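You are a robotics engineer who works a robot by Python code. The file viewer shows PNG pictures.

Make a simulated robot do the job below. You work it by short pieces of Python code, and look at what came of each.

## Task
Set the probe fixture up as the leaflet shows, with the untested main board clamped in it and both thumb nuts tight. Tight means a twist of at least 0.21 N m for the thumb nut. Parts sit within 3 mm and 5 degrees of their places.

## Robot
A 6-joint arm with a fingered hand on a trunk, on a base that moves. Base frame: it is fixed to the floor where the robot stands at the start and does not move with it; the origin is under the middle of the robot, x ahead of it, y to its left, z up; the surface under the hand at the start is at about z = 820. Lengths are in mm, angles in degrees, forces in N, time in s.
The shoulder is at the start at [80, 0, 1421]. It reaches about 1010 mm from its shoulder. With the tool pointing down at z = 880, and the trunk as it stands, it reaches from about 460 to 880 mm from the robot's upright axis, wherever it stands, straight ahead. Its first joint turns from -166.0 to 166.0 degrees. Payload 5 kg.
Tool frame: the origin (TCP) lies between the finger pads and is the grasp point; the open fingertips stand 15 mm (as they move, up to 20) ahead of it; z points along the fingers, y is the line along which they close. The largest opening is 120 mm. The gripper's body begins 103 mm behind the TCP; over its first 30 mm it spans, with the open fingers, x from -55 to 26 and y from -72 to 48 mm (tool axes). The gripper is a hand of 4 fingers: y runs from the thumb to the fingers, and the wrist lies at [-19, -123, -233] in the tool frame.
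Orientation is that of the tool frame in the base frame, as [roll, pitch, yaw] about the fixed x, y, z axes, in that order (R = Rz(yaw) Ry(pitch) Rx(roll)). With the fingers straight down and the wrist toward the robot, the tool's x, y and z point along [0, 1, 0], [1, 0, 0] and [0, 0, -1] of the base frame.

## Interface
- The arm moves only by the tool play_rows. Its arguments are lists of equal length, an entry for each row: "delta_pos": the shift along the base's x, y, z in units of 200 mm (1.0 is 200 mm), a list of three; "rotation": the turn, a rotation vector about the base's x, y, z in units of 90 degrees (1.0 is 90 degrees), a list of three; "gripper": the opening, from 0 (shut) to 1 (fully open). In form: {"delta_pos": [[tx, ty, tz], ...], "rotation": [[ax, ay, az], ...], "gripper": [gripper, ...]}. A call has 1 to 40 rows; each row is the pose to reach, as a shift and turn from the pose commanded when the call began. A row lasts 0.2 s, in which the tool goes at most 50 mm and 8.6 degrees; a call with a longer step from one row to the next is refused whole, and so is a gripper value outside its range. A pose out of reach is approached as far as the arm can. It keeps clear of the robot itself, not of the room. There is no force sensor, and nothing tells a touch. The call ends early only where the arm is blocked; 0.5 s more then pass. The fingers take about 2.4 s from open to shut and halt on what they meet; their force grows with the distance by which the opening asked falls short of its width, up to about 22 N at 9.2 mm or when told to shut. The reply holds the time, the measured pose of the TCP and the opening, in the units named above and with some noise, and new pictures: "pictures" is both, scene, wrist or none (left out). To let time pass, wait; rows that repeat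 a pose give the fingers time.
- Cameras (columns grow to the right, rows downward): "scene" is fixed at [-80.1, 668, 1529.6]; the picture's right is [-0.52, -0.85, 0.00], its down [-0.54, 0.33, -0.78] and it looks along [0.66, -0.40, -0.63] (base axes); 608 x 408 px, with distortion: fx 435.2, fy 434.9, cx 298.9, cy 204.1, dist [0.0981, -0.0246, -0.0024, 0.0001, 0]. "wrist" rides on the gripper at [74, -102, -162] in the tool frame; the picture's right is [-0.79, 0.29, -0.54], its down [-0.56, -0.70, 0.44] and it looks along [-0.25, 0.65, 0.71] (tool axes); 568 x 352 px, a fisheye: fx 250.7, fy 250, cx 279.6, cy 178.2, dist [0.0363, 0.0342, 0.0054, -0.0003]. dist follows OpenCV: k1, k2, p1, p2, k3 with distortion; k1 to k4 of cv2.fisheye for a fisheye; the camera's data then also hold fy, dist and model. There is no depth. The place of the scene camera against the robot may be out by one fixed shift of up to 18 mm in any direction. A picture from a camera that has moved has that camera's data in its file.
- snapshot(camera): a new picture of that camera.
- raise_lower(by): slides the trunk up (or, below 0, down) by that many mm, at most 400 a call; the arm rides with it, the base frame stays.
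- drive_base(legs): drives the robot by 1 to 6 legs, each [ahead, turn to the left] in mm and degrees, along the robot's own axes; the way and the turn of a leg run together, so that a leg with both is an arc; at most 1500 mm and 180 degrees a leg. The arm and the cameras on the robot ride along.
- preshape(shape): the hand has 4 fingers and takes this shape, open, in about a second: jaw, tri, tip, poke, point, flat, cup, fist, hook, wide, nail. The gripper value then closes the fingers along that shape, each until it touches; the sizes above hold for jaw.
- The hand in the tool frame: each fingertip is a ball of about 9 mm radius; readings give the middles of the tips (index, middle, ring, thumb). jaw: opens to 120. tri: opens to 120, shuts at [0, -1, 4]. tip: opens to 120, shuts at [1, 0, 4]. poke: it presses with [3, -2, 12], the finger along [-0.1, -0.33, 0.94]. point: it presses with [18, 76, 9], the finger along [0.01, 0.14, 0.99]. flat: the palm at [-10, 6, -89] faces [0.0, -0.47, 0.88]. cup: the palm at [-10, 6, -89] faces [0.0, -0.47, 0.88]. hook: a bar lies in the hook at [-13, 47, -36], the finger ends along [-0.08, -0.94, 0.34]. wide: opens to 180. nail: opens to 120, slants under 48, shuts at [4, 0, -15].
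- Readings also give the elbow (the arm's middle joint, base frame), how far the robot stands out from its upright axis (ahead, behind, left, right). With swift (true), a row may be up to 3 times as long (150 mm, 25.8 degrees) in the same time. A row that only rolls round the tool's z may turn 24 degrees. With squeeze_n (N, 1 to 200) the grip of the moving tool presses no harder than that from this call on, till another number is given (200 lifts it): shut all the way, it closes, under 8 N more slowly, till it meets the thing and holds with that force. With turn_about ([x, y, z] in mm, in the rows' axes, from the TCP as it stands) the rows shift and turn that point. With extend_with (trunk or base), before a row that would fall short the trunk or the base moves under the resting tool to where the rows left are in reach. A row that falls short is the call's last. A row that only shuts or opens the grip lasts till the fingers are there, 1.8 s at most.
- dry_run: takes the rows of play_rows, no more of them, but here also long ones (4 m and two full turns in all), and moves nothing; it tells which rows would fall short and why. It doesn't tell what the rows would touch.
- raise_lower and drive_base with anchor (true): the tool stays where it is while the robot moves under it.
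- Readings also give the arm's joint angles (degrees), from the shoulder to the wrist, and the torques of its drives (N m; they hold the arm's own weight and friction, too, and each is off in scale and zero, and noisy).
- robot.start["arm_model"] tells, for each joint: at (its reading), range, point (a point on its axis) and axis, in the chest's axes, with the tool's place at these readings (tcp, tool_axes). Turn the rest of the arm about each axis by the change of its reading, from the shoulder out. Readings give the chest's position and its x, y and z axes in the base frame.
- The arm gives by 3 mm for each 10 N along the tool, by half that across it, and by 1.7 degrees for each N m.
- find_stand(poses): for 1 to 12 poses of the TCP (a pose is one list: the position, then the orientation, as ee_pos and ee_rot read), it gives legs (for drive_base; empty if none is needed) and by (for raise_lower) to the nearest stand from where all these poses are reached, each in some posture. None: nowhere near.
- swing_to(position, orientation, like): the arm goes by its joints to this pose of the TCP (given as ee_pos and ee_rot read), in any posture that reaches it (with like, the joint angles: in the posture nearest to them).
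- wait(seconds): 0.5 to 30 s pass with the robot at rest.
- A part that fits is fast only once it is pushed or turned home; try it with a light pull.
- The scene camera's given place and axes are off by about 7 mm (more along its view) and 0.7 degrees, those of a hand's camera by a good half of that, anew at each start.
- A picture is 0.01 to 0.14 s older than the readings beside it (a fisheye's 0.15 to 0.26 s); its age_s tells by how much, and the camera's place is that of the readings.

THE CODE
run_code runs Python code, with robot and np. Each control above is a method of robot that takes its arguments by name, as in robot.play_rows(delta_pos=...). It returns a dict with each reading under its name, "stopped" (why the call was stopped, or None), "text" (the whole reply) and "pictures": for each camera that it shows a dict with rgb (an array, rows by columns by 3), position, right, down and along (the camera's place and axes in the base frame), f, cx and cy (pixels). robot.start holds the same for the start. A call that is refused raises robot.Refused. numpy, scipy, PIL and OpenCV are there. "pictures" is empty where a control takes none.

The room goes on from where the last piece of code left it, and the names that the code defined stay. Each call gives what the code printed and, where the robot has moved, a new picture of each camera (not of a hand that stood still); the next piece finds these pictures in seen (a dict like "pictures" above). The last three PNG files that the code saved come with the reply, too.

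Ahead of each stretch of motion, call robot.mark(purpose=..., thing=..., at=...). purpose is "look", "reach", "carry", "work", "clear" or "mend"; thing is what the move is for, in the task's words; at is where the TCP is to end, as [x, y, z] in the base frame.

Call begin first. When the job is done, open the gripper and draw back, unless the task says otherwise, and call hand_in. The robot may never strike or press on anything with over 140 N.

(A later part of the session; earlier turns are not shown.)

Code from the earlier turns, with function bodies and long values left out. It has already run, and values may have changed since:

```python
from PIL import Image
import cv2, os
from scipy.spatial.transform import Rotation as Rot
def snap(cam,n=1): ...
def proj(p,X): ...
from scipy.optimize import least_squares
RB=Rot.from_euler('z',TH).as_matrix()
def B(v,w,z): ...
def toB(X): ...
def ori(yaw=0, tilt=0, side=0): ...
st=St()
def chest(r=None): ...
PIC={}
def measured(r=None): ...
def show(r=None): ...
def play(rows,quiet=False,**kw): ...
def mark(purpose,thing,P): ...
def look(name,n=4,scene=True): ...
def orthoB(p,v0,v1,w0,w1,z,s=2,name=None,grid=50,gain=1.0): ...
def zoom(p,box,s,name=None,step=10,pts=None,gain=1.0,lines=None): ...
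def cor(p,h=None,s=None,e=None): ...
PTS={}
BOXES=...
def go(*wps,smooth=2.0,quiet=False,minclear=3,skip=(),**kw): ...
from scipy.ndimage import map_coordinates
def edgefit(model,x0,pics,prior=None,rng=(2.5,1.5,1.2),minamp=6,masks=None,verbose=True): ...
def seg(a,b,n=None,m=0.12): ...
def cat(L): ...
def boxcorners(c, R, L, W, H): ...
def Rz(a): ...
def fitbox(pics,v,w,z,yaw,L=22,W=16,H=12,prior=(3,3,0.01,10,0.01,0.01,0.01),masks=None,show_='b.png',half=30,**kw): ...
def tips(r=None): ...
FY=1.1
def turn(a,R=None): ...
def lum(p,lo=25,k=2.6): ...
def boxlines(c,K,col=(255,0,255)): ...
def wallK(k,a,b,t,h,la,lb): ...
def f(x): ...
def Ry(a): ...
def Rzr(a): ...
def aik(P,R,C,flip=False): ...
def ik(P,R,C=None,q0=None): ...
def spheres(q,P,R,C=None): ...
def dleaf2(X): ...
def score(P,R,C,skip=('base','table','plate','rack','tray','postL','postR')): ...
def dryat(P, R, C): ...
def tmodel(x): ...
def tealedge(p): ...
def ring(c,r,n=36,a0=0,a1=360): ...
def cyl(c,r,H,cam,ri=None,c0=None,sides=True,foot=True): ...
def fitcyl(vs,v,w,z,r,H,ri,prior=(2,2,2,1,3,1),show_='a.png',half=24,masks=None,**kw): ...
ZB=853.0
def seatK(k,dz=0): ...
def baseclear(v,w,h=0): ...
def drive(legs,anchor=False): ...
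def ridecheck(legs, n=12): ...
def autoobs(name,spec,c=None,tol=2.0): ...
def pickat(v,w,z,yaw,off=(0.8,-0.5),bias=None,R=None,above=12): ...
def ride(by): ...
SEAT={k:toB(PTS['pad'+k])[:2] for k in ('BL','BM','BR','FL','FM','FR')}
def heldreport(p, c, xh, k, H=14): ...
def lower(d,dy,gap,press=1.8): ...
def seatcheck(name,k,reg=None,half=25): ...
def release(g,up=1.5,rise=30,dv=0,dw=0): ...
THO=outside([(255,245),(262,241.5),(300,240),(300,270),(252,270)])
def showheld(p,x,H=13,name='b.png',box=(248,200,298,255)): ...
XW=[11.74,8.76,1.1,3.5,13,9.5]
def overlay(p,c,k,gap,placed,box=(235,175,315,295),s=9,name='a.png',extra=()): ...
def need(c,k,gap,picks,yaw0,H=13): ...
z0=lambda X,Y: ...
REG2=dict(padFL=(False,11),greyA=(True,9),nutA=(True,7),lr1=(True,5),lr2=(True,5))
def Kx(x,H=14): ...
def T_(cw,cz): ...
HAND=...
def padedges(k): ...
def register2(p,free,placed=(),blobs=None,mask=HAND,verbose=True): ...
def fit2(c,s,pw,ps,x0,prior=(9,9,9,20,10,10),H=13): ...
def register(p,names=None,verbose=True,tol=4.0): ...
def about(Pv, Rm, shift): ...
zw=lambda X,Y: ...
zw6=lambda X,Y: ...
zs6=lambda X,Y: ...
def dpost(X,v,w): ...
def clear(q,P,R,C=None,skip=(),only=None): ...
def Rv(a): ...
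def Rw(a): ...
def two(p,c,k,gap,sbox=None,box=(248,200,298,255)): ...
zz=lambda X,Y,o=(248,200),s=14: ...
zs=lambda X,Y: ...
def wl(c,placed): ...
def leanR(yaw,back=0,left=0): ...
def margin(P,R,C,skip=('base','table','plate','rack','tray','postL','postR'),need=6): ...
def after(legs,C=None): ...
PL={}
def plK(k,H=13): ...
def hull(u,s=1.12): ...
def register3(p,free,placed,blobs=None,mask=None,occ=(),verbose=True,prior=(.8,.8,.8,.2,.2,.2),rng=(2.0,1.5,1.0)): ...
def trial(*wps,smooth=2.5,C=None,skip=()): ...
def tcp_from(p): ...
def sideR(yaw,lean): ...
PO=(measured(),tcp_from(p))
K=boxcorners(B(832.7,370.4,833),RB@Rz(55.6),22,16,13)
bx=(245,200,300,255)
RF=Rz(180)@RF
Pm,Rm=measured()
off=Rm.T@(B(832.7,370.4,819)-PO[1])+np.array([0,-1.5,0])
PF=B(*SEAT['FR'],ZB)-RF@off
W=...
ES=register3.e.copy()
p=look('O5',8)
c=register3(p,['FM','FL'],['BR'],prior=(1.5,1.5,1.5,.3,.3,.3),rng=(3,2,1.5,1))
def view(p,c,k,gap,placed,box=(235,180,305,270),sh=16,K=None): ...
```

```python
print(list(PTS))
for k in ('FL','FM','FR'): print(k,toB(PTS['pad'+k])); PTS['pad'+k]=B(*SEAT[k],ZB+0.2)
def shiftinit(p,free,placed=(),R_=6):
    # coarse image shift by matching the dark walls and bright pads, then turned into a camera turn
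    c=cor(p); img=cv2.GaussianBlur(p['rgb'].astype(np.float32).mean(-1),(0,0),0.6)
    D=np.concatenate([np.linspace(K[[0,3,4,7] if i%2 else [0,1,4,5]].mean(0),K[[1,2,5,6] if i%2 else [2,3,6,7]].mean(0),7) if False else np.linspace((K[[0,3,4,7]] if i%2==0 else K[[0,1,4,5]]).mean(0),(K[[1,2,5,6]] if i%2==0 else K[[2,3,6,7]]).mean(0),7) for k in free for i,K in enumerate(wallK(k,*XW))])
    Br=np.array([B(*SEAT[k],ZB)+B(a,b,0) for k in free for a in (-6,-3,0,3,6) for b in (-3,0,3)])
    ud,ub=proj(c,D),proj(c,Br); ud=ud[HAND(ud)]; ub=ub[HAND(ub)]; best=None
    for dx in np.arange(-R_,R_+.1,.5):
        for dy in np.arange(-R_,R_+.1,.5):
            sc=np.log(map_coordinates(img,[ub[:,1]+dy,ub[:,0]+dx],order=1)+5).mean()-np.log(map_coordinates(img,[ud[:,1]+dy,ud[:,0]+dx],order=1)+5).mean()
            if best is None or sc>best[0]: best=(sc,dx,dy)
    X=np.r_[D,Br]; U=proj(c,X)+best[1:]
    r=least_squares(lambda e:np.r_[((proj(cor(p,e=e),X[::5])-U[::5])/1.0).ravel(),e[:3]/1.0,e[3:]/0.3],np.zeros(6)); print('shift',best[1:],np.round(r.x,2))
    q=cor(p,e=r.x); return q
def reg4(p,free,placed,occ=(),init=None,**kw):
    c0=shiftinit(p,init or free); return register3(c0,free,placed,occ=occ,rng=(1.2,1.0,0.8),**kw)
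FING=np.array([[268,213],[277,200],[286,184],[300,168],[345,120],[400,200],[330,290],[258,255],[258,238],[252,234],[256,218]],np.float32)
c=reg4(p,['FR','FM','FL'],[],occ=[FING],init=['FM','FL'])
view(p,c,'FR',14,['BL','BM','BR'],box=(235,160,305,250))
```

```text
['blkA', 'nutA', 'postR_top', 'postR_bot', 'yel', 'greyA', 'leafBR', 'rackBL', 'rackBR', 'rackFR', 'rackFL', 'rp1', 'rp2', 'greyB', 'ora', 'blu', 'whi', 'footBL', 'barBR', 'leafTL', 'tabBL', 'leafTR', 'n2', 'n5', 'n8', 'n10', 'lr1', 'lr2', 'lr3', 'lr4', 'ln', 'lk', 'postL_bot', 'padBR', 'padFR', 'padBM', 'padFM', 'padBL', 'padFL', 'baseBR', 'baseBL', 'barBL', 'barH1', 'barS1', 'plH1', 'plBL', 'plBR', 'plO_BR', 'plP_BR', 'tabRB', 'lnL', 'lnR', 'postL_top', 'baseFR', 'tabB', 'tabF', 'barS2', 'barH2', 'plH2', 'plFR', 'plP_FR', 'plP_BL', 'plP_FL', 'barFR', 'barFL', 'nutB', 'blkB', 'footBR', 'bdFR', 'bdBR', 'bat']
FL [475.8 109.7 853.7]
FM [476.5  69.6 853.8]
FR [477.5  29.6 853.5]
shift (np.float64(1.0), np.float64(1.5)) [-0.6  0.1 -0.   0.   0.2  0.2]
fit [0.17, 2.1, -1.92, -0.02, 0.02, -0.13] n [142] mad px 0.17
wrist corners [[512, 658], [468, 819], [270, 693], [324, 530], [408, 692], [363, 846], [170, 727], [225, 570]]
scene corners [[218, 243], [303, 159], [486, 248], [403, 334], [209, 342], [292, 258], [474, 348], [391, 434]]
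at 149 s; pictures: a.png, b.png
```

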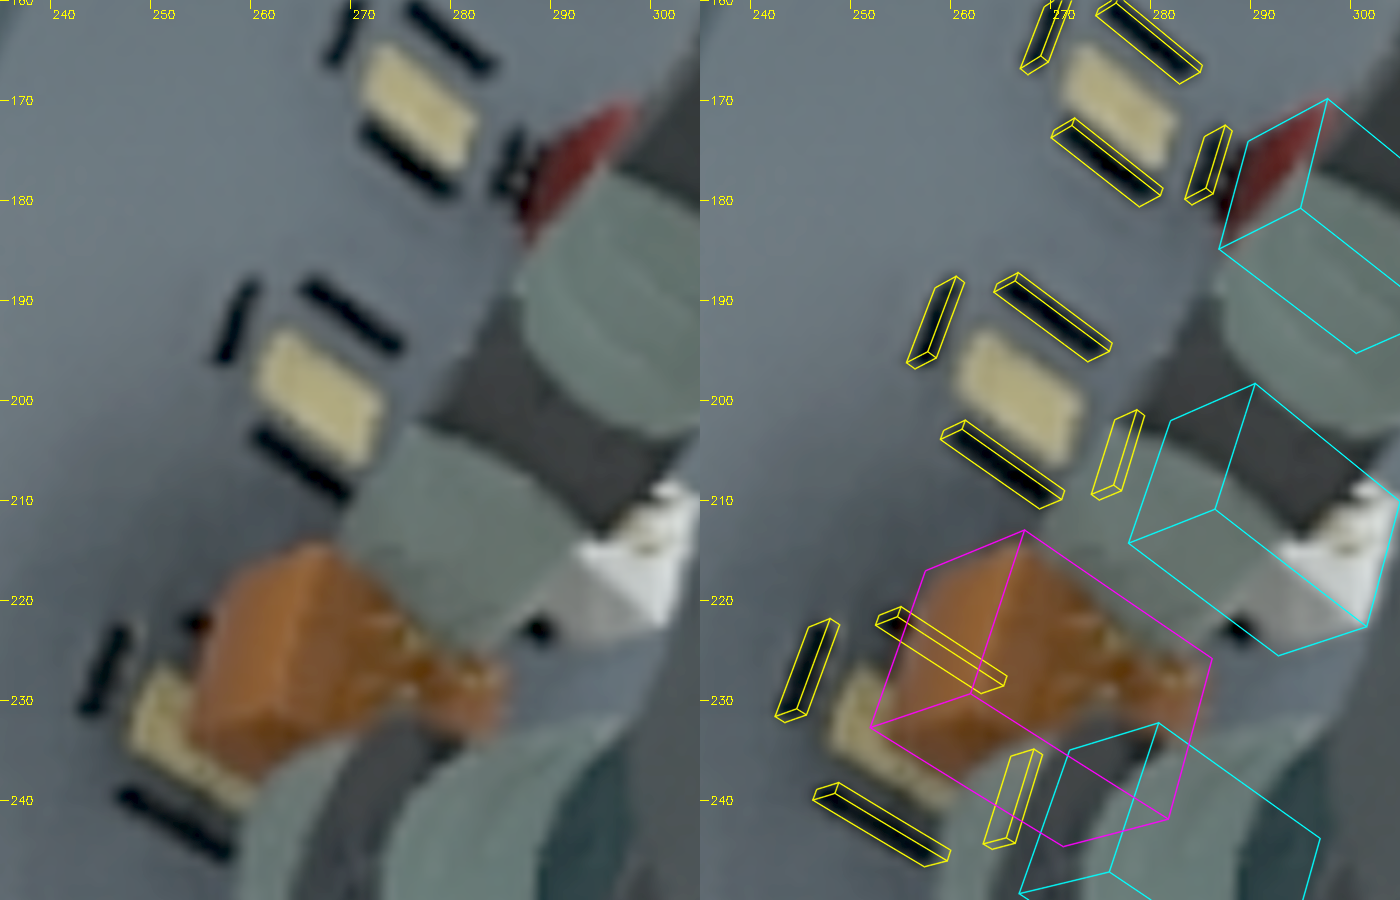

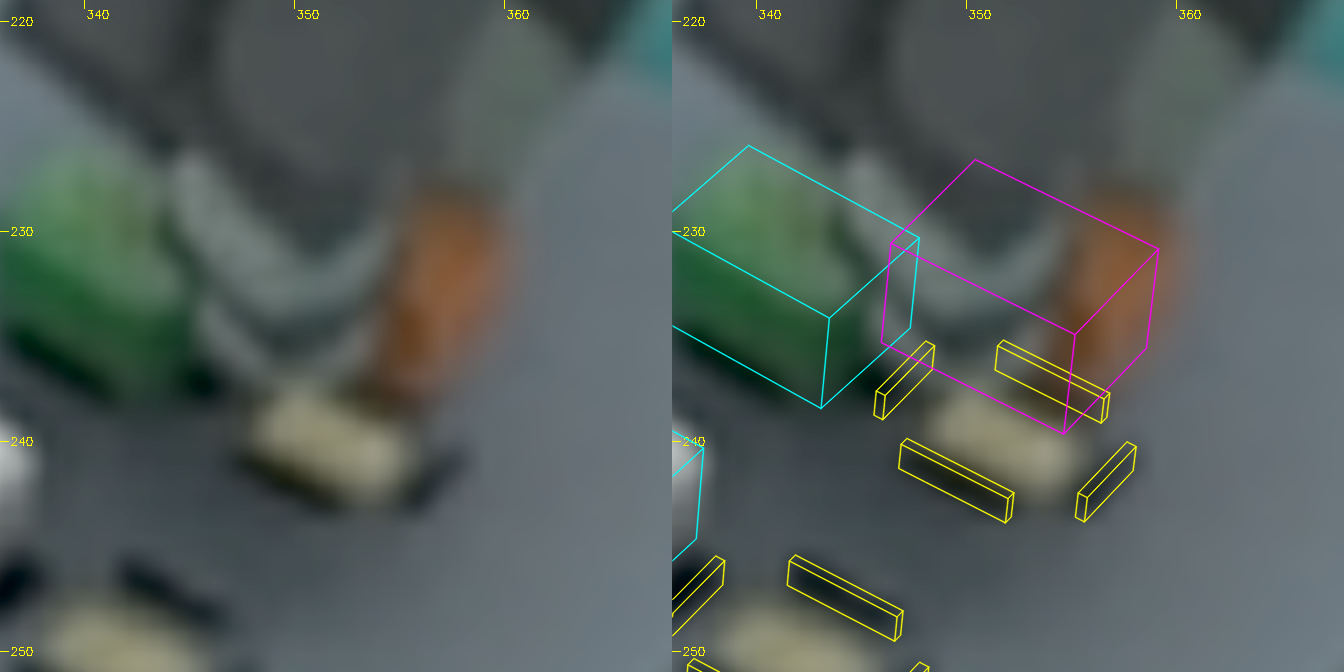

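```python
def Kpose(x,H=13): return boxcorners(B(*x[:3]),RB@Rz(x[3])@Rot.from_rotvec(np.radians([x[4],x[5],0])).as_matrix(),22,16,H)
def heldfit(c,s,x0,Ew,Es,prior=(3,3,1.5,4,2.5,2.5),occw=(),occs=(),H=13.5):
    # Ew, Es: visible edges as (corner a, corner b, from, to)
    def mod(x):
        K=Kpose(x,H); f=lambda E:cat([seg(K[a]+(K[b]-K[a])*t0,K[a]+(K[b]-K[a])*t1,max(3,int(np.linalg.norm(Kpose(x0)[a]-Kpose(x0)[b])*(t1-t0)/1.3))) for a,b,t0,t1 in E])
        return [f(Ew)]+([f(Es)] if Es else [])
    x=edgefit(mod,x0,[c]+([s] if Es else []),prior,rng=(2.0,1.3,1.0),minamp=3)
    K=Kpose(x,14); print('bottom',toB(K[4:].mean(0)),'top',toB(K[:4].mean(0)),'yaw, tilts',x[3:]); return x,K
s=cor(p['scene'],e=ES)
Ew=[(3,2,0,1),(7,6,0,1),(7,3,0,1),(6,2,0,1),(6,5,0,0.35),(2,1,0,0.3),(0,1,0.05,0.4)]
Es=[(2,6,0,1),(6,7,0,1),(3,2,0,1),(1,2,0.7,1),(3,7,0,1)]
x,K=heldfit(c,s,[477.5,28.3,ZB+29,1.1,0,0],Ew,Es)
x1,K1=heldfit(c,s,[477.5,28.3,ZB+28,1.1,0,0],Ew,None,prior=(3,3,.01,4,2.5,2.5))
view(p,c,'FR',14,['BL','BM','BR'],box=(240,200,290,250),K=Kpose(x,13.5))
```

```text
fit [476.81, 27.83, 883.25, 3.52, -0.26, 0.15] n [53, 36] mad px 0.08
bottom [476.8  27.8 869.2] top [476.8  27.8 883.2] yaw, tilts [ 3.5 -0.3  0.1]
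fit [478.05, 29.17, 881.0, 3.62, -0.9, 0.45] n [55] mad px 0.07
bottom [477.9  28.9 867. ] top [478.   29.2 881. ] yaw, tilts [ 3.6 -0.9  0.4]
wrist corners [[653, 363], [600, 596], [317, 433], [384, 194], [511, 410], [455, 634], [178, 479], [247, 250]]
scene corners [[236, 225], [315, 138], [503, 222], [425, 310], [227, 320], [305, 233], [492, 317], [415, 406]]
at 149 s; pictures: a.png, b.png
```

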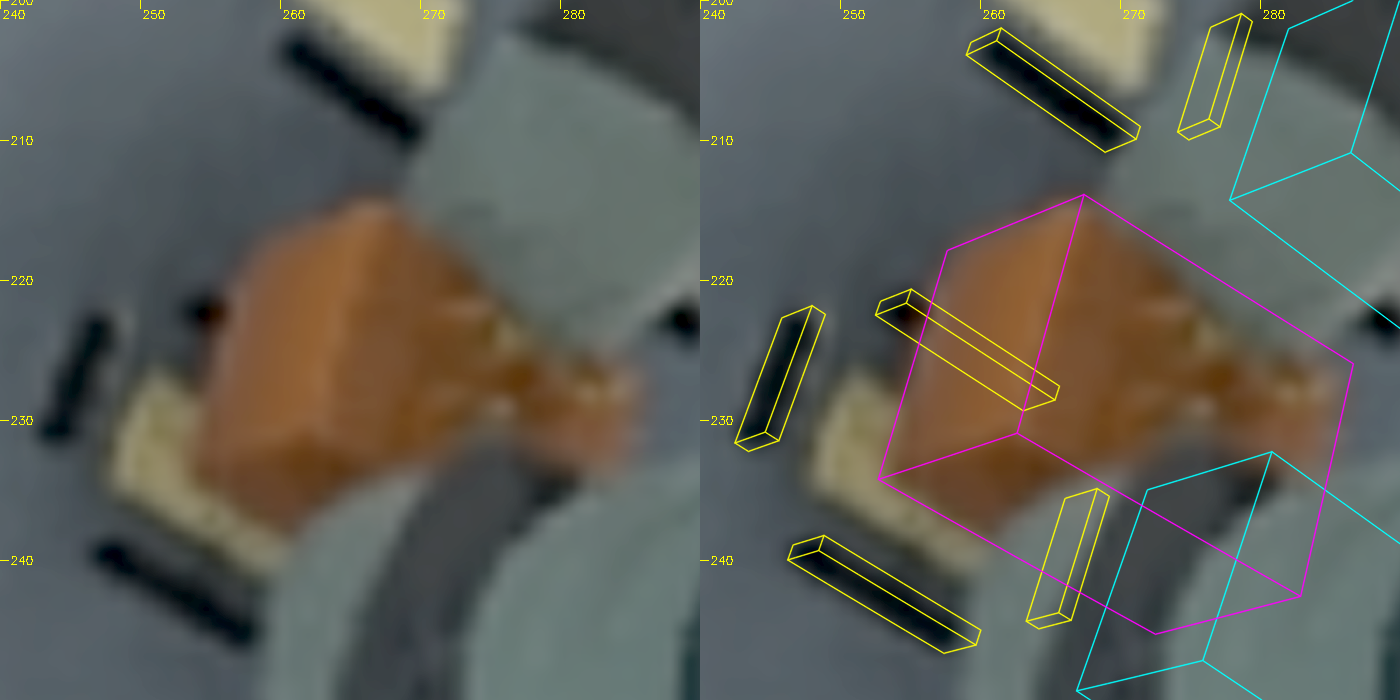

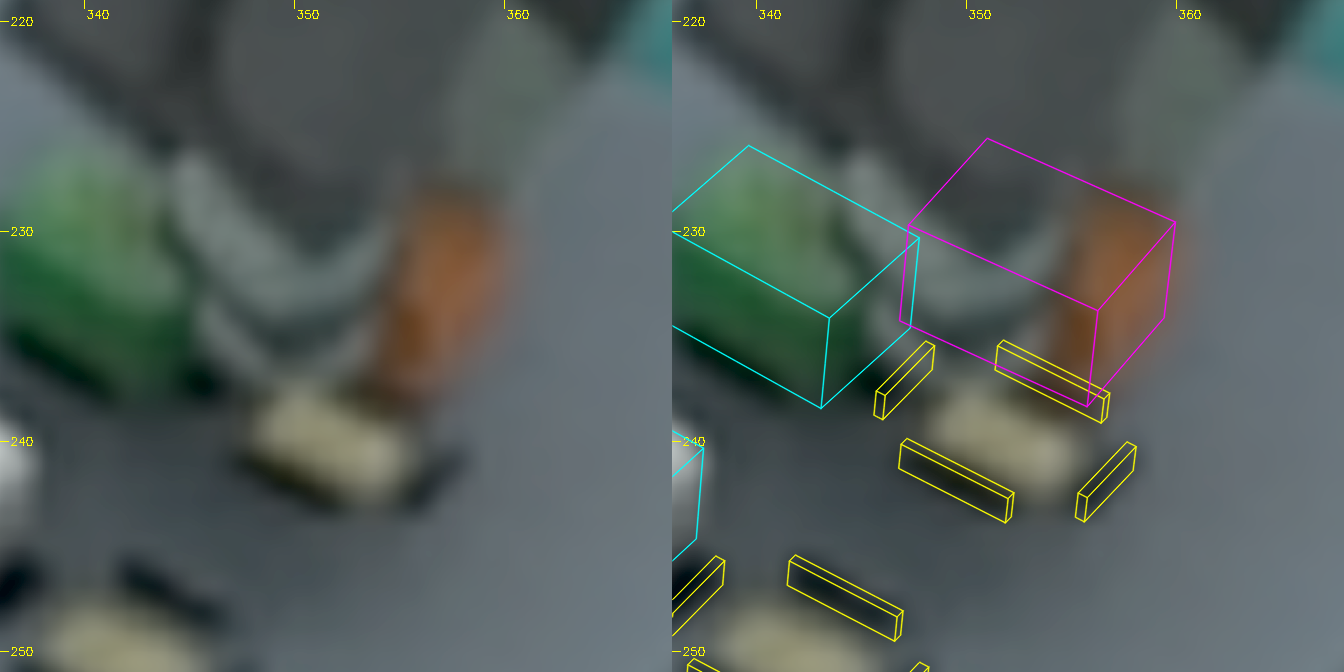

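```python
def correct(x,K,k,gap,gain=1.0,v=4,skip=('base','postL','postR','blocks')):
    bot=K[4:].mean(0); d=B(*SEAT[k],ZB+gap)-bot; dy=(FY-x[3]+90)%180-90
    wp=about(bot,Rz(dy*gain),d); wp['v']=v; print('shift',toB(d),'turn',round(dy,1))
    go(wp,smooth=1.3,skip=skip,quiet=True); show()
correct(x,K,'FR',5.5)
p=look('O6',8); c=reg4(p,['FR','FM','FL'],[],occ=[FING],init=['FM','FL']); s=cor(p['scene'],e=ES)
x,K=heldfit(c,s,[*SEAT['FR'],ZB+19.5,1.1,0,0],Ew,Es)
view(p,c,'FR',5.5,['BL','BM','BR'],box=(240,200,290,250))
```

```text
shift [  0.7   1.9 -10.7] turn -2.4
t 149.6 bench [480.   33.3 875.8] err [ 0.  -0.7  0.5] [-0.2  0.2  0.1] w 10.1 q [60.6, 0.6, 0.0, 94.0, 37.4, -102.4, -112.9] stopped None
shift (np.float64(2.0), np.float64(-0.5)) [-0.3 -0.4 -0.5 -0.3  0.1  0.1]
fit [0.37, -0.07, -0.01, -0.03, -0.07, 0.2] n [107] mad px 0.18
fit [477.55, 28.56, 871.03, 0.01, -0.45, 1.0] n [55, 39] mad px 0.08
bottom [477.3  28.4 857. ] top [477.5  28.6 871. ] yaw, tilts [ 0.  -0.4  1. ]
wrist corners [[668, 348], [613, 579], [332, 414], [400, 178], [522, 396], [464, 617], [190, 461], [260, 235]]
scene corners [[213, 261], [296, 177], [479, 267], [396, 353], [203, 359], [286, 275], [467, 365], [384, 451]]
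at 150 s; pictures: scene, wrist, a.png, b.png
```

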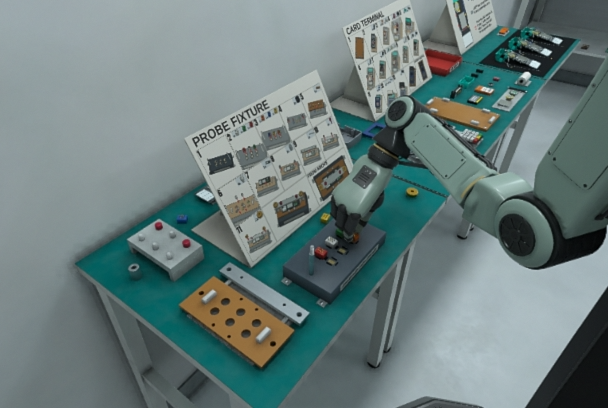

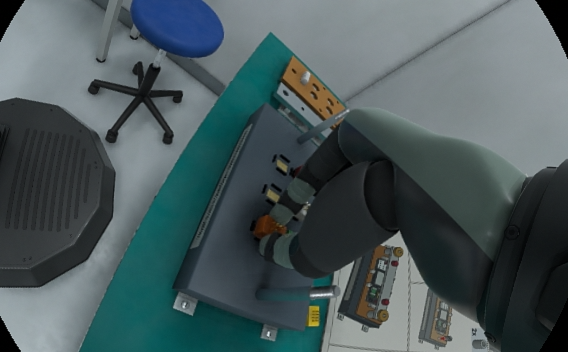

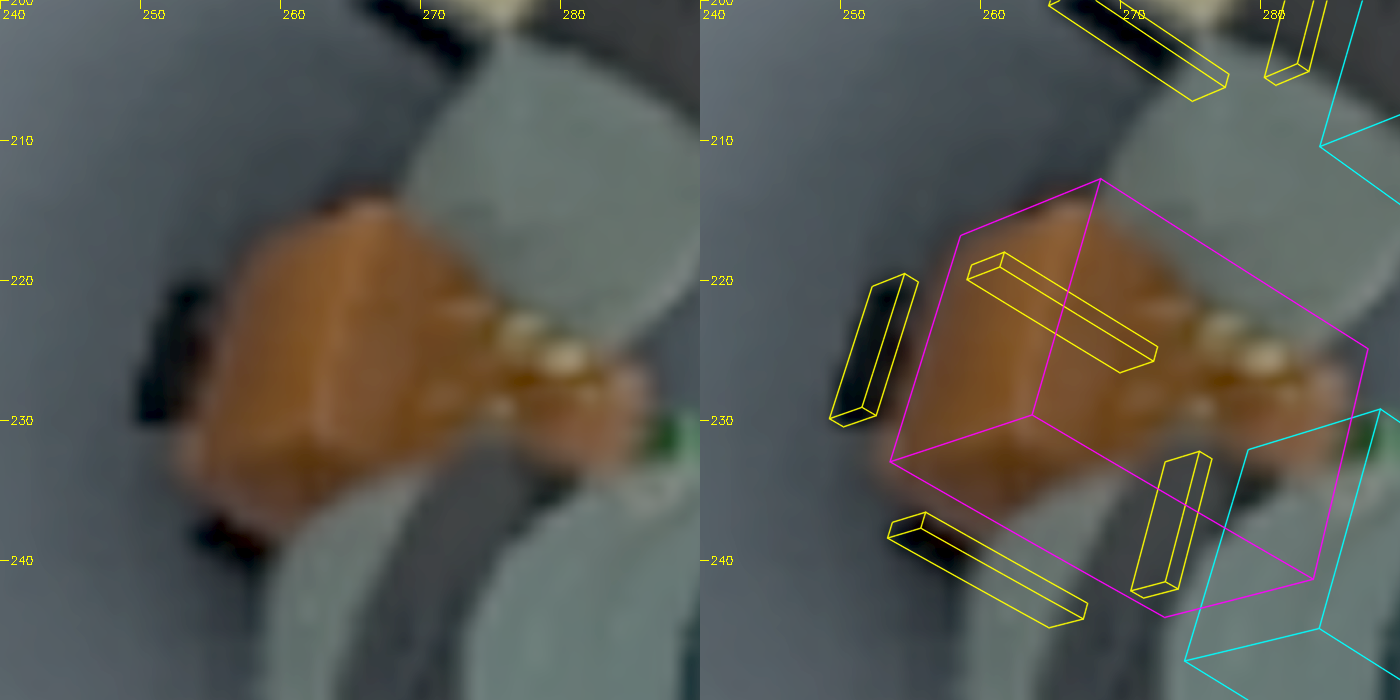

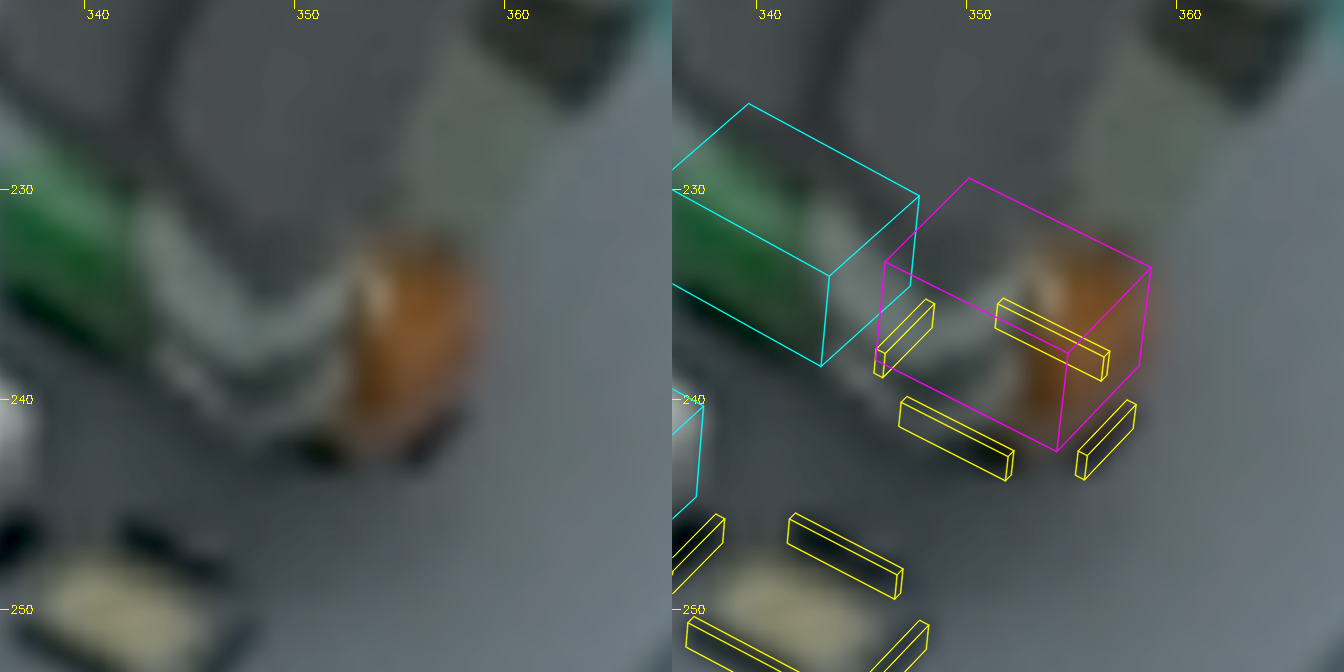

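```python
P0=st.P.copy()
go(dict(P=P0+B(0.1,0.9,0),R=turn(0.4),n=1),dict(P=P0+B(0.1,0.9,-5.5),v=2.5),smooth=1.0,skip=('base','postL','postR','blocks'),quiet=True); show(); tips(); print(st.r['joint torques'])
p=look('O7',8); c=reg4(p,['FM','FL'],[],occ=[FING],init=['FM','FL']); s=cor(p['scene'],e=ES)
Ew2=[(3,2,0,1),(7,3,0.3,1),(6,2,0.3,1),(2,1,0,0.3),(0,1,0.05,0.4)]; Es2=[(2,6,0,0.7),(3,2,0,1),(1,2,0.7,1),(3,7,0,0.7)]
x,K=heldfit(c,s,[*SEAT['FR'],ZB+14,1.1,0,0],Ew2,Es2)
view(p,c,'FR',0,['BL','BM','BR'],box=(240,190,295,250))
```

```text
t 150.8 bench [479.3  34.3 872.8] err [-0.8 -0.6  3. ] [-0.2  0.1  0.2] w 10.2 q [60.4, 0.8, 0.0, 93.4, 37.3, -102.2, -113.5] stopped None
tips [ 2.  11.7  5.6] [  0.8 -18.    3.5] mid [ 1.4 -3.2  4.5] gap 11.8 width 10.2
[1.42, 9.63, 0.32, 6.9, 0.34, 0.34, -0.18]
shift (np.float64(1.5), np.float64(-0.5)) [-0.2 -0.3 -0.4 -0.2  0.1  0. ]
fit [0.11, 0.31, -0.39, 0.04, 0.22, -0.3] n [97] mad px 0.18
fit [477.46, 29.51, 867.71, 0.03, -4.65, 0.3] n [29, 25] mad px 0.04
bottom [477.4  28.4 853.8] top [477.5  29.5 867.7] yaw, tilts [ 0.  -4.7  0.3]
wrist corners [[539, 434], [492, 631], [249, 491], [309, 289], [415, 475], [366, 664], [130, 531], [190, 338]]
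scene corners [[209, 279], [292, 195], [474, 285], [391, 371], [199, 376], [282, 292], [462, 382], [380, 468]]
at 151 s; pictures: scene, wrist, a.png, b.png
```

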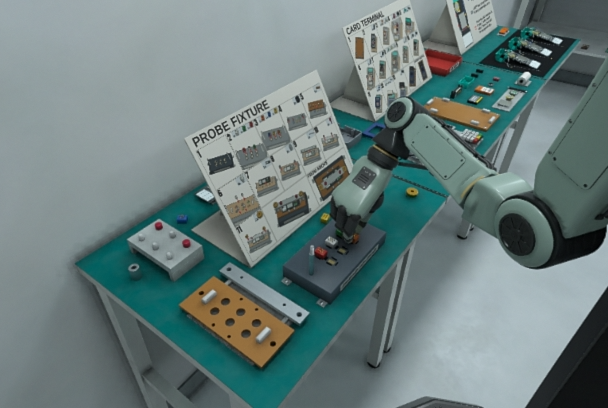

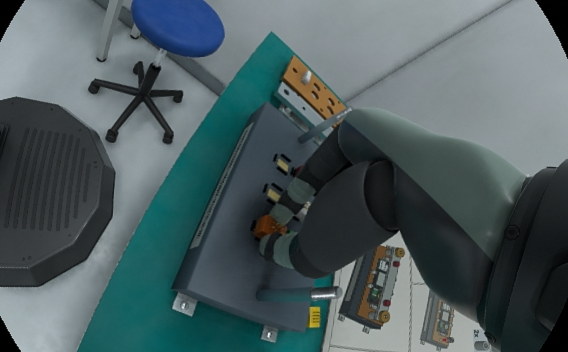

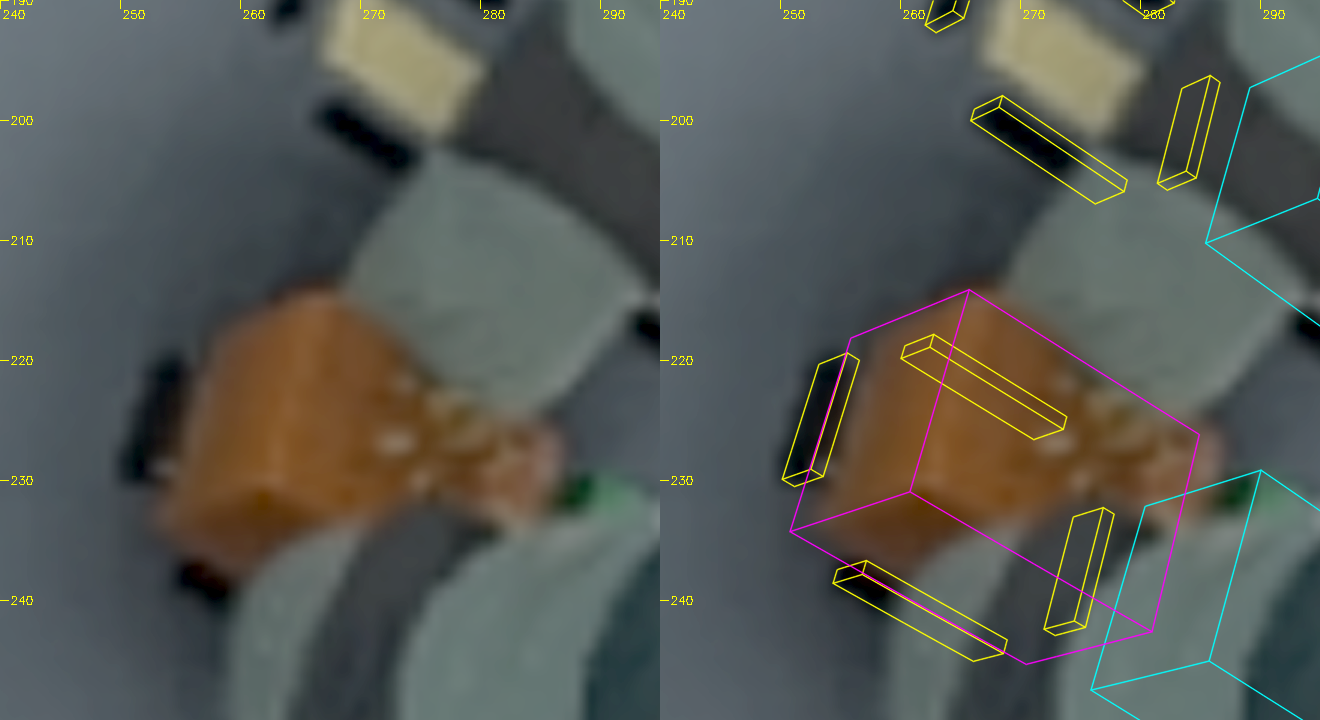

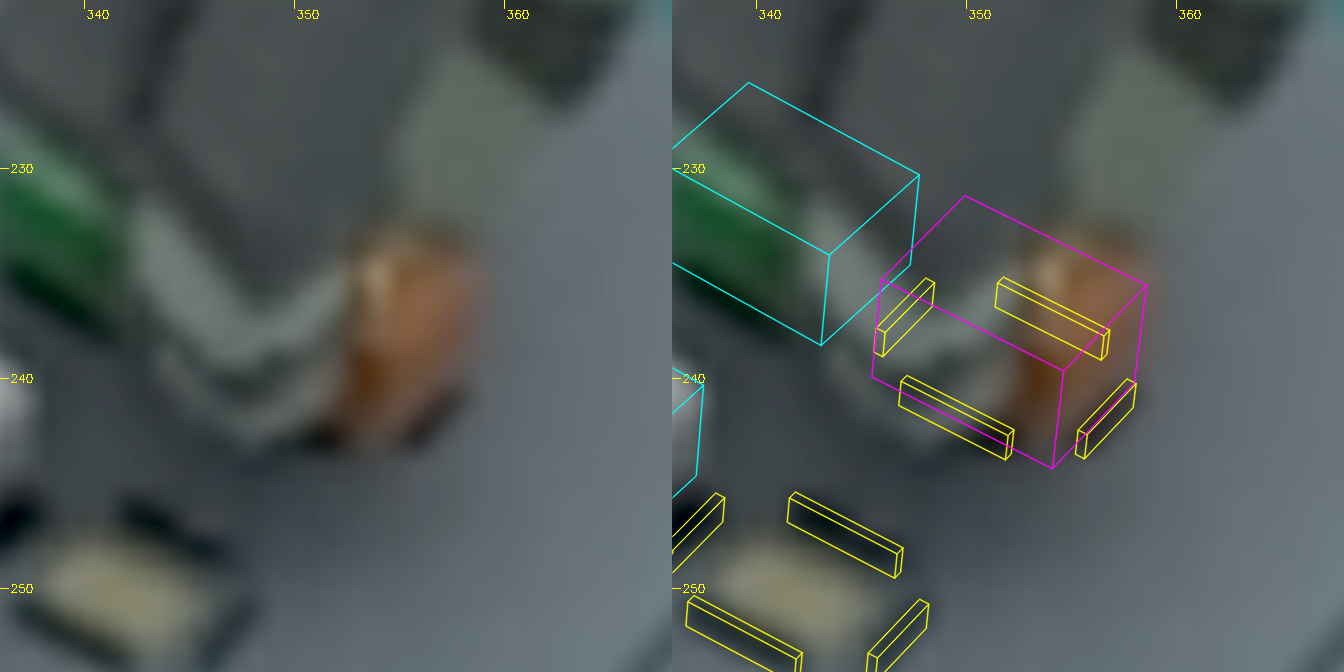

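```python
for n in ('O5','O6','O7'): print(n,PIC[n]['r']['joint torques'],PIC[n]['r']['joint angles'],toB(PIC[n]['r']['ee_pos']),toB(tcp_from(PIC[n])),toB(PIC[n]['cmd'][0]))
def shift2(a,b,box):
    f=lambda p:cv2.GaussianBlur(p['rgb'].astype(np.float32).mean(-1),(0,0),0.7)
    A,Bm=f(a),f(b); yy,xx=np.mgrid[box[1]:box[3],box[0]:box[2]]; t=A[yy,xx]; t=(t-t.mean())/t.std()
    def r(d): u=map_coordinates(Bm,[yy+d[1],xx+d[0]],order=3); return (((u-u.mean())/u.std())-t).ravel()
    best=min(((np.sum(r((i,j))**2),i,j) for i in range(-4,5) for j in range(-4,5)))
    return least_squares(r,[best[1]+.01,best[2]+.01],diff_step=None,x_scale=1,jac='3-point').x.round(2)
print('wrist FM/FL',shift2(PIC['O6'],PIC['O7'],(262,160,284,200)),'block',shift2(PIC['O6'],PIC['O7'],(257,215,285,235)))
print('scene hand',shift2(PIC['O6']['scene'],PIC['O7']['scene'],(340,205,362,228)),'index',shift2(PIC['O6']['scene'],PIC['O7']['scene'],(343,230,352,240)),'block',shift2(PIC['O6']['scene'],PIC['O7']['scene'],(353,230,362,240)))
sb=(325,215,370,255)
Image.fromarray(np.hstack([zoom(lum(PIC[n]['scene'],10,2.0),sb,15) for n in ('O6','O7')])).save('b.png')
Image.fromarray(np.hstack([zoom(lum(PIC[n],10,2.6),(245,205,295,250),14) for n in ('O6','O7')])).save('a.png')
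```

```text
O5 [1.15, 11.6, 0.79, 8.18, 1.01, -0.22, -0.03] [60.8, 1.3, 0.0, 95.1, 37.5, -105.1, -113.9] [477.3  30.6 886.4] [482.1  25.3 887.4] [479.1  32.3 886.1]
O6 [1.49, 10.63, 0.52, 8.08, 1.12, -0.19, -0.06] [60.6, 0.6, 0.0, 94.0, 37.4, -102.4, -112.9] [480.   33.3 875.8] [479.2  32.8 876.2] [480.   34.  875.3]
O7 [1.42, 9.63, 0.32, 6.9, 0.34, 0.34, -0.18] [60.4, 0.8, 0.0, 93.4, 37.3, -102.2, -113.5] [479.3  34.3 872.8] [480.   32.7 872.7] [480.1  34.9 869.8]
wrist FM/FL [ 0.8 -0.6] block [ 0.1 -0.3]
scene hand [-0.2  1.1] index [-0.2  1. ] block [1.2 0.9]
at 151 s; pictures: b.png, a.png
```

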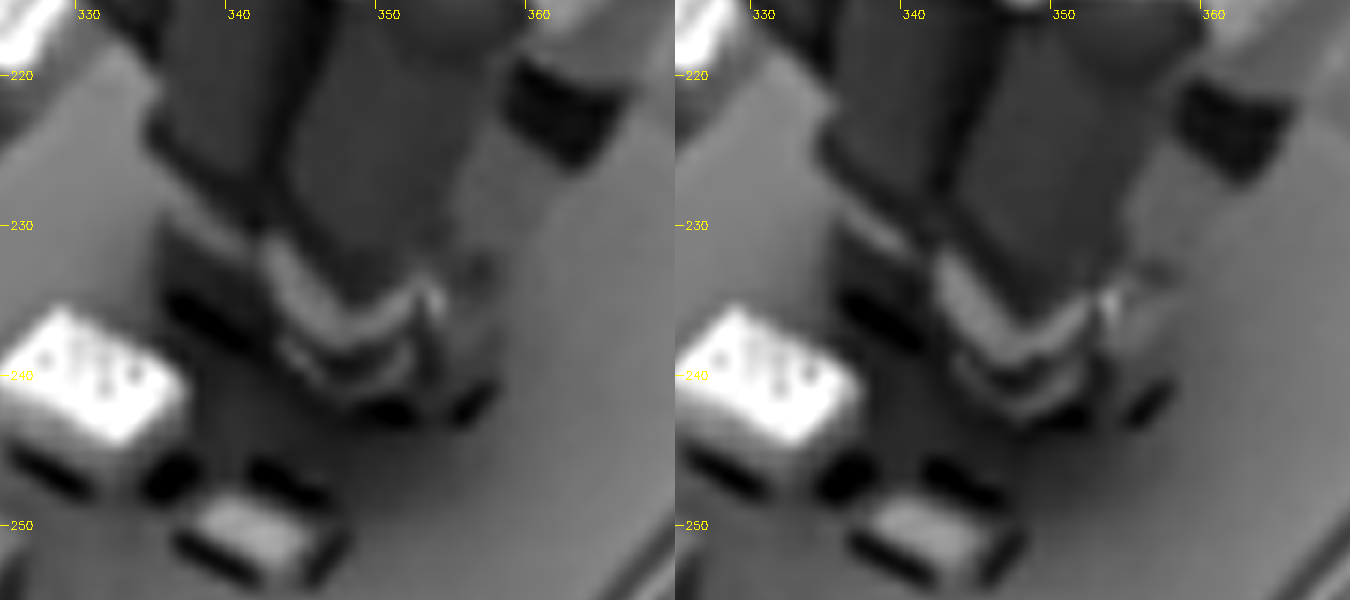

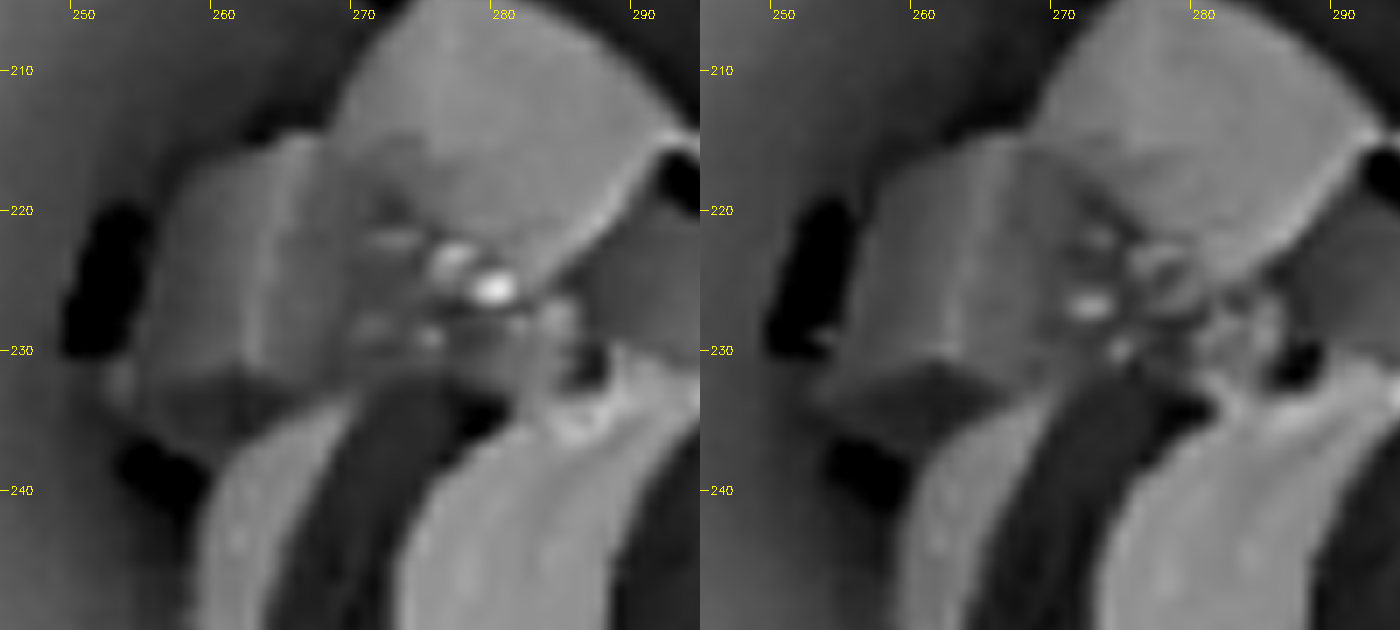

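```python
mark('clear','orange block',st.P+B(0,20,35))
P0=st.P.copy(); R0=st.R.copy()
play([(P0+[0,0,2.0],R0,st.g),(P0+[0,0,2.5],R0,0.21)],quiet=True)
go(dict(P=P0+B(0,0,22),v=8),dict(P=P0+B(0,12,38),v=14),smooth=1.3,skip=('base','postL','postR','blocks'),quiet=True); show()
p=look('O8',8); c=reg4(p,['FM','FL'],[],occ=[],init=['FM','FL']); s=cor(p['scene'],e=ES)
x=fitbox([c,s],*SEAT['FR'],ZB+14,FY,H=13,prior=(3,3,2,10,.01,.01,.01),masks=[lambda u:HAND(u)&THO(u),None],show_=None)
u=proj(c,seatK('FR')).mean(0).round().astype(int)
view(p,c,'FR',0,['BL','BM','BR'],box=(u[0]-30,u[1]-45,u[0]+40,u[1]+25))
```

```text
t 154.0 bench [480.   46.2 909. ] err [-0.2 -0.7  1.2] [-0.3  0.2  0.2] w 27.4 q [58.7, -0.1, 0.0, 100.5, 38.3, -106.1, -108.2] stopped None
shift (np.float64(0.5), np.float64(-1.5)) [ 0.3 -0.4 -0.3 -0.2 -0.1 -0.1]
fit [0.29, 0.93, -0.74, -0.03, 0.07, -0.11] n [133] mad px 0.18
fit [477.34, 29.39, 866.97, -0.78, 22.0, 16.0, 13.0] n [84, 84] mad px 0.1
wrist corners [[462, 419], [416, 573], [221, 472], [275, 314], [379, 440], [333, 588], [144, 491], [198, 341]]
scene corners [[209, 279], [292, 195], [474, 285], [391, 371], [199, 376], [282, 292], [462, 382], [380, 468]]
at 154 s; pictures: scene, wrist, a.png, b.png
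```

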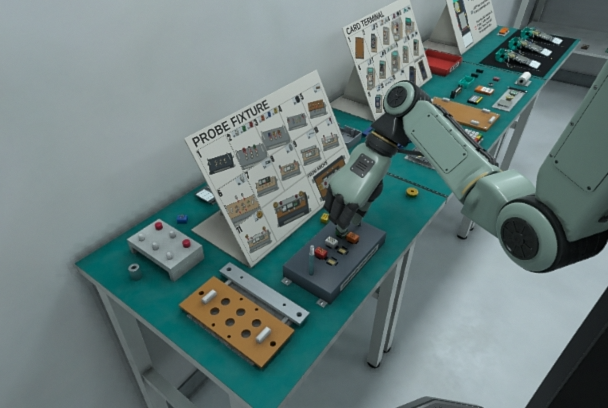

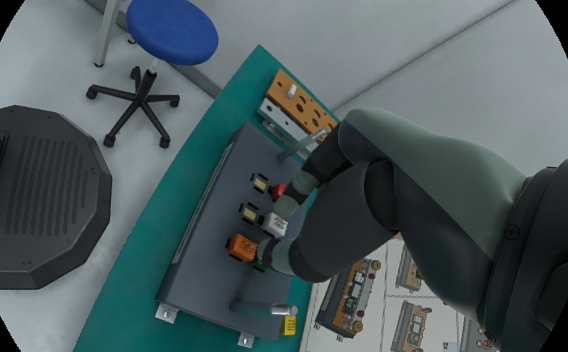

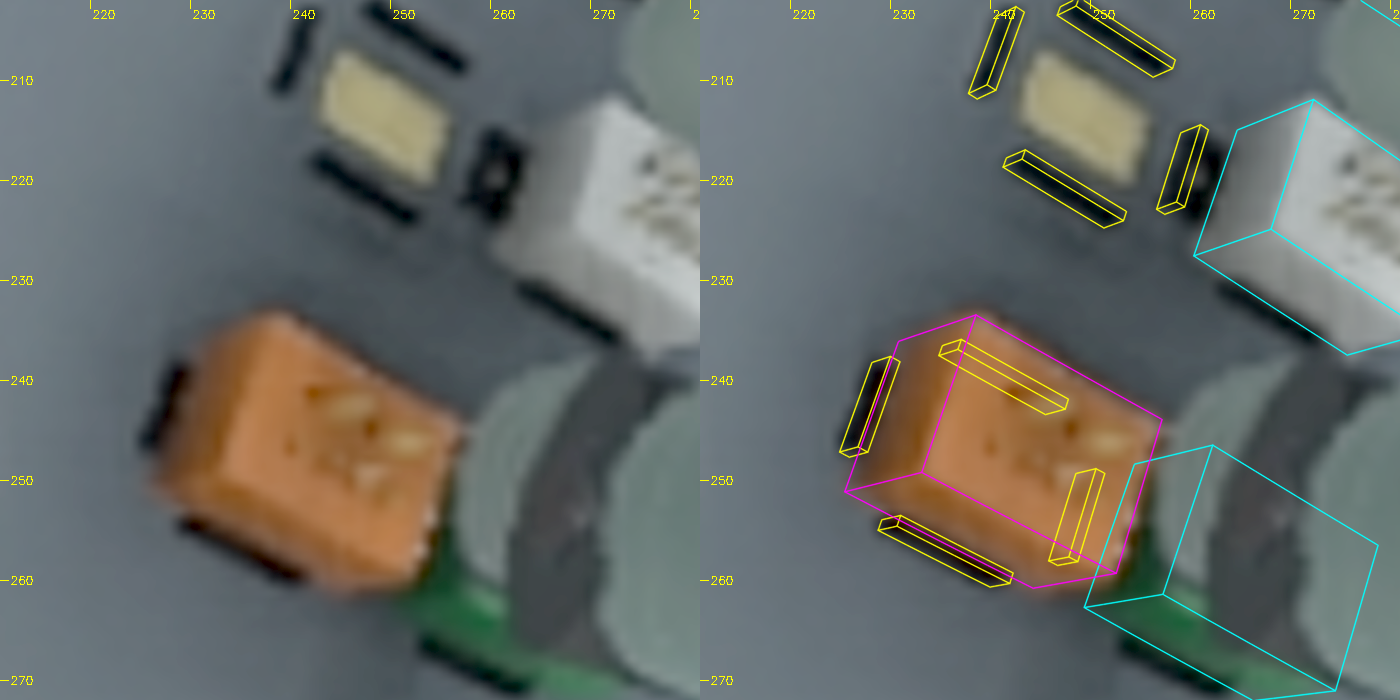

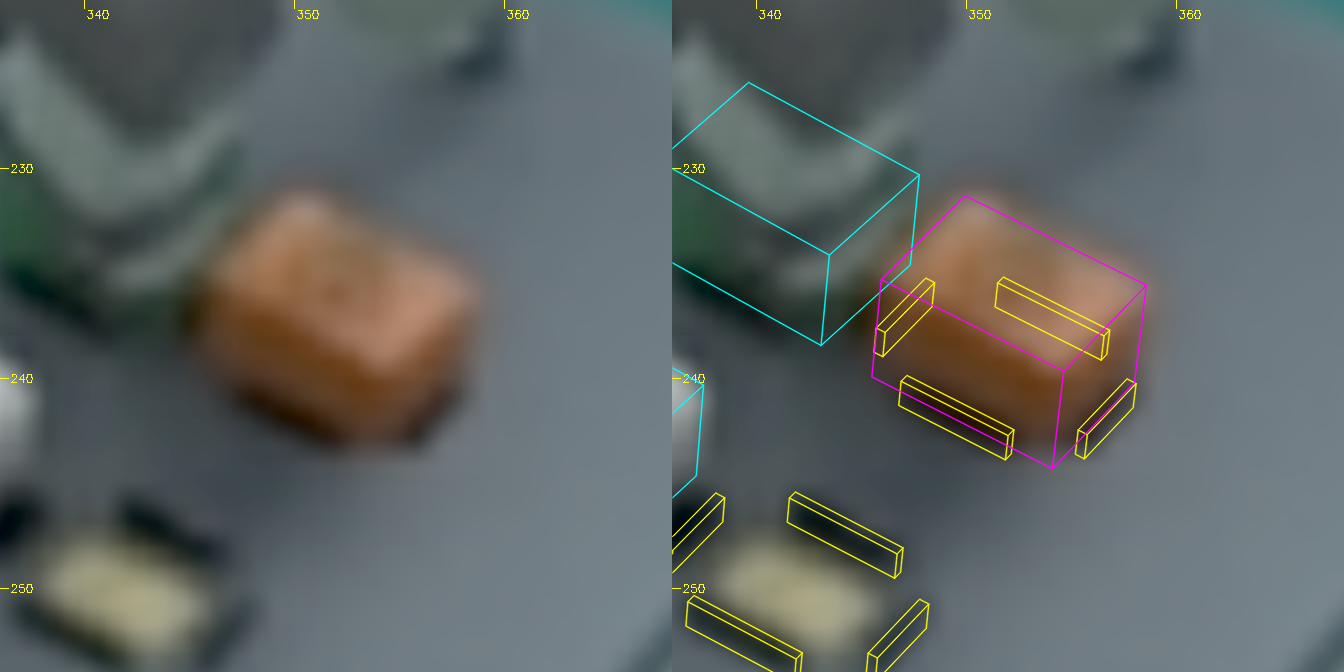

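```python
PL['FR']=x[:4].copy(); PL['FR'][2]=ZB+14
BOXES['greyA']=([525,-100,820],[545,-80,850]); BOXES['blkA']=([541,-196,820],[561,-176,834]); BOXES['nutA']=([451,-253,820],[483,-221,834]); BOXES['base']=([430,-39,820],[553,181,853.5])
S=cor(PIC['S2'],e=ES); cF=register2(PIC['F0'],['FL','FM','FR'],['BL','BM','BR'],REG2,verbose=False)
xy=fitbox([c,S,cF],582.5,-17,833,-76,H=13,show_=None); print(xy)
orthoB(cF,500,640,-120,40,ZB,5,'a.png',10,1.5)
C=chest()
for nm,P,R in [('short',B(582.5,-17,838),ori(11)),('long',B(582.5,-17,837),ori(101)),('long -',B(582.5,-17,837),ori(-79)),('drop',B(570,-135,837),ori(90)),('drop75',B(570,-135,837),ori(75)),('re',B(570,-135,838),ori(0)),('re-15',B(570,-135,838),ori(-15))]:
    q,e=ik(P,R,C); print(nm,e,q,{k:v for k,v in clear(q,P,R,C).items() if v[0]<25})
```

```text
fit [582.64, -16.65, 833.0, -76.83, 22.0, 16.0, 13.0] n [61, 83, 73] mad px 0.16
[582.6 -16.7 833.  -76.8  22.   16.   13. ]
short 0.0 [ 55.8   1.    0.   87.3  24.9 -59.7 -44.3] {'leaf': (8.7, 22), 'base': (-8.6, 21), 'table': (22.0, 22)}
long 0.0 [  55.5   31.     0.    43.7   29.1  -97.8 -128.8] {'leaf': (18.8, 46), 'base': (13.3, 22), 'table': (21.0, 22)}
long - 0.0 [ 31.    6.1   0.   81.  -36.6 -80.3  81.8] {'leaf': (20.3, 20), 'base': (12.4, 21), 'table': (21.0, 22)}
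drop 0.0 [  67.8   45.3    0.    15.9   28.3  -86.6 -136.3] {'leaf': (24.4, 45), 'greyA': (15.3, 22), 'blkA': (14.0, 21), 'table': (21.0, 22)}
drop75 0.0 [  69.9   33.9    0.    38.5   33.   -90.1 -120.4] {'leaf': (17.6, 45), 'sR': (22.9, 45), 'greyA': (22.3, 22), 'blkA': (13.0, 21), 'table': (21.0, 22)}
re 0.0 [ 68.7   6.2   0.   81.1  26.  -59.6 -46.8] {'leaf': (19.1, 22), 'sR': (20.2, 22), 'greyA': (23.4, 21), 'table': (22.0, 22)}
re-15 0.0 [ 65.1   3.2   0.   84.7  15.1 -53.6 -25.7] {'leaf': (19.9, 22), 'sR': (22.2, 22), 'greyA': (16.5, 21), 'table': (22.0, 22)}
at 154 s; pictures: a.png
```

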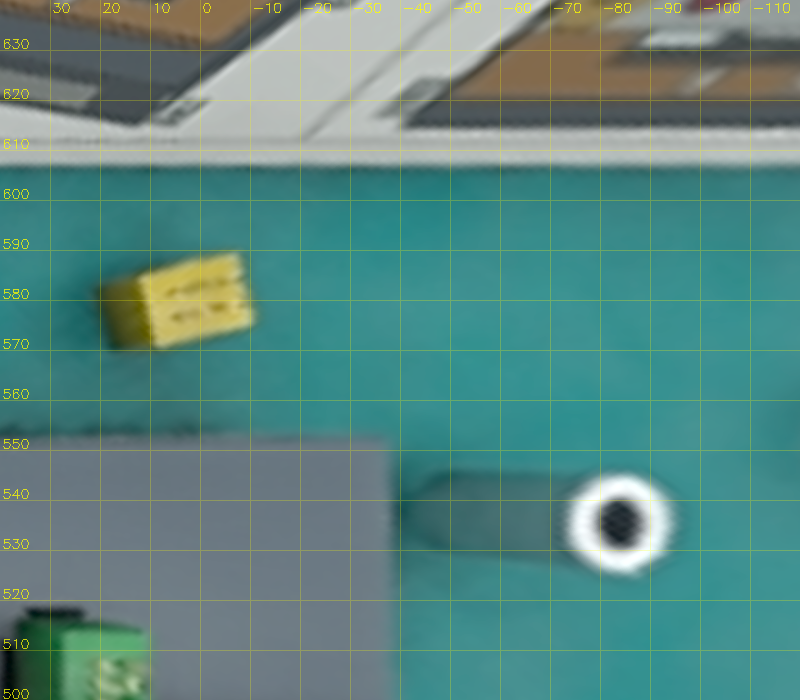

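```python
BOXES['blocks']=([465,20,850],[518,120,873])
RY=ori(xy[3]+180-3.3)
mark('reach','yellow block',B(582.6,-16.7,837))
W=[dict(P=B(535,52,912),g=0.3),dict(P=B(580,0,893),R=RY),dict(P=B(582.6,-16.7,866),v=25)]
trial(*W,smooth=2); go(*W,smooth=2,quiet=True); show()
p=look('Y1',6); c=cor(p)
x=fitbox([c],*xy[:4],H=13,masks=[lambda u:HAND(u)&THO(u)]); print(x,toB(tcp_from(p)))
```

```text
rows 7 ik err 0 joint margin 7.2 max dq 12.6 q end [  55.6   28.4    0.    53.2   30.1 -103.4 -124.4] 
  near: {'leaf': (33.0, 46, 6), 'postR': (27.2, 21, 0), 'base': (18.0, 20, 6), 'blocks': (20.7, 20, 0)}
  q2 min 1.2 q6 min -107.8 q4 min 53.2
t 155.8 bench [583.  -19.2 865.8] err [ 0.4 -2.5 -0.2] [0.1 0.2 0. ] w 36.1 q [55.8, 28.7, 0.0, 52.8, 30.0, -103.6, -124.6] stopped None
fit [584.0, -19.53, 833.0, -76.15, 22.0, 16.0, 13.0] n [41] mad px 0.1
[584.  -19.5 833.  -76.1  22.   16.   13. ] [583.6 -19.6 865.9]
at 156 s; pictures: scene, wrist, b.png
```

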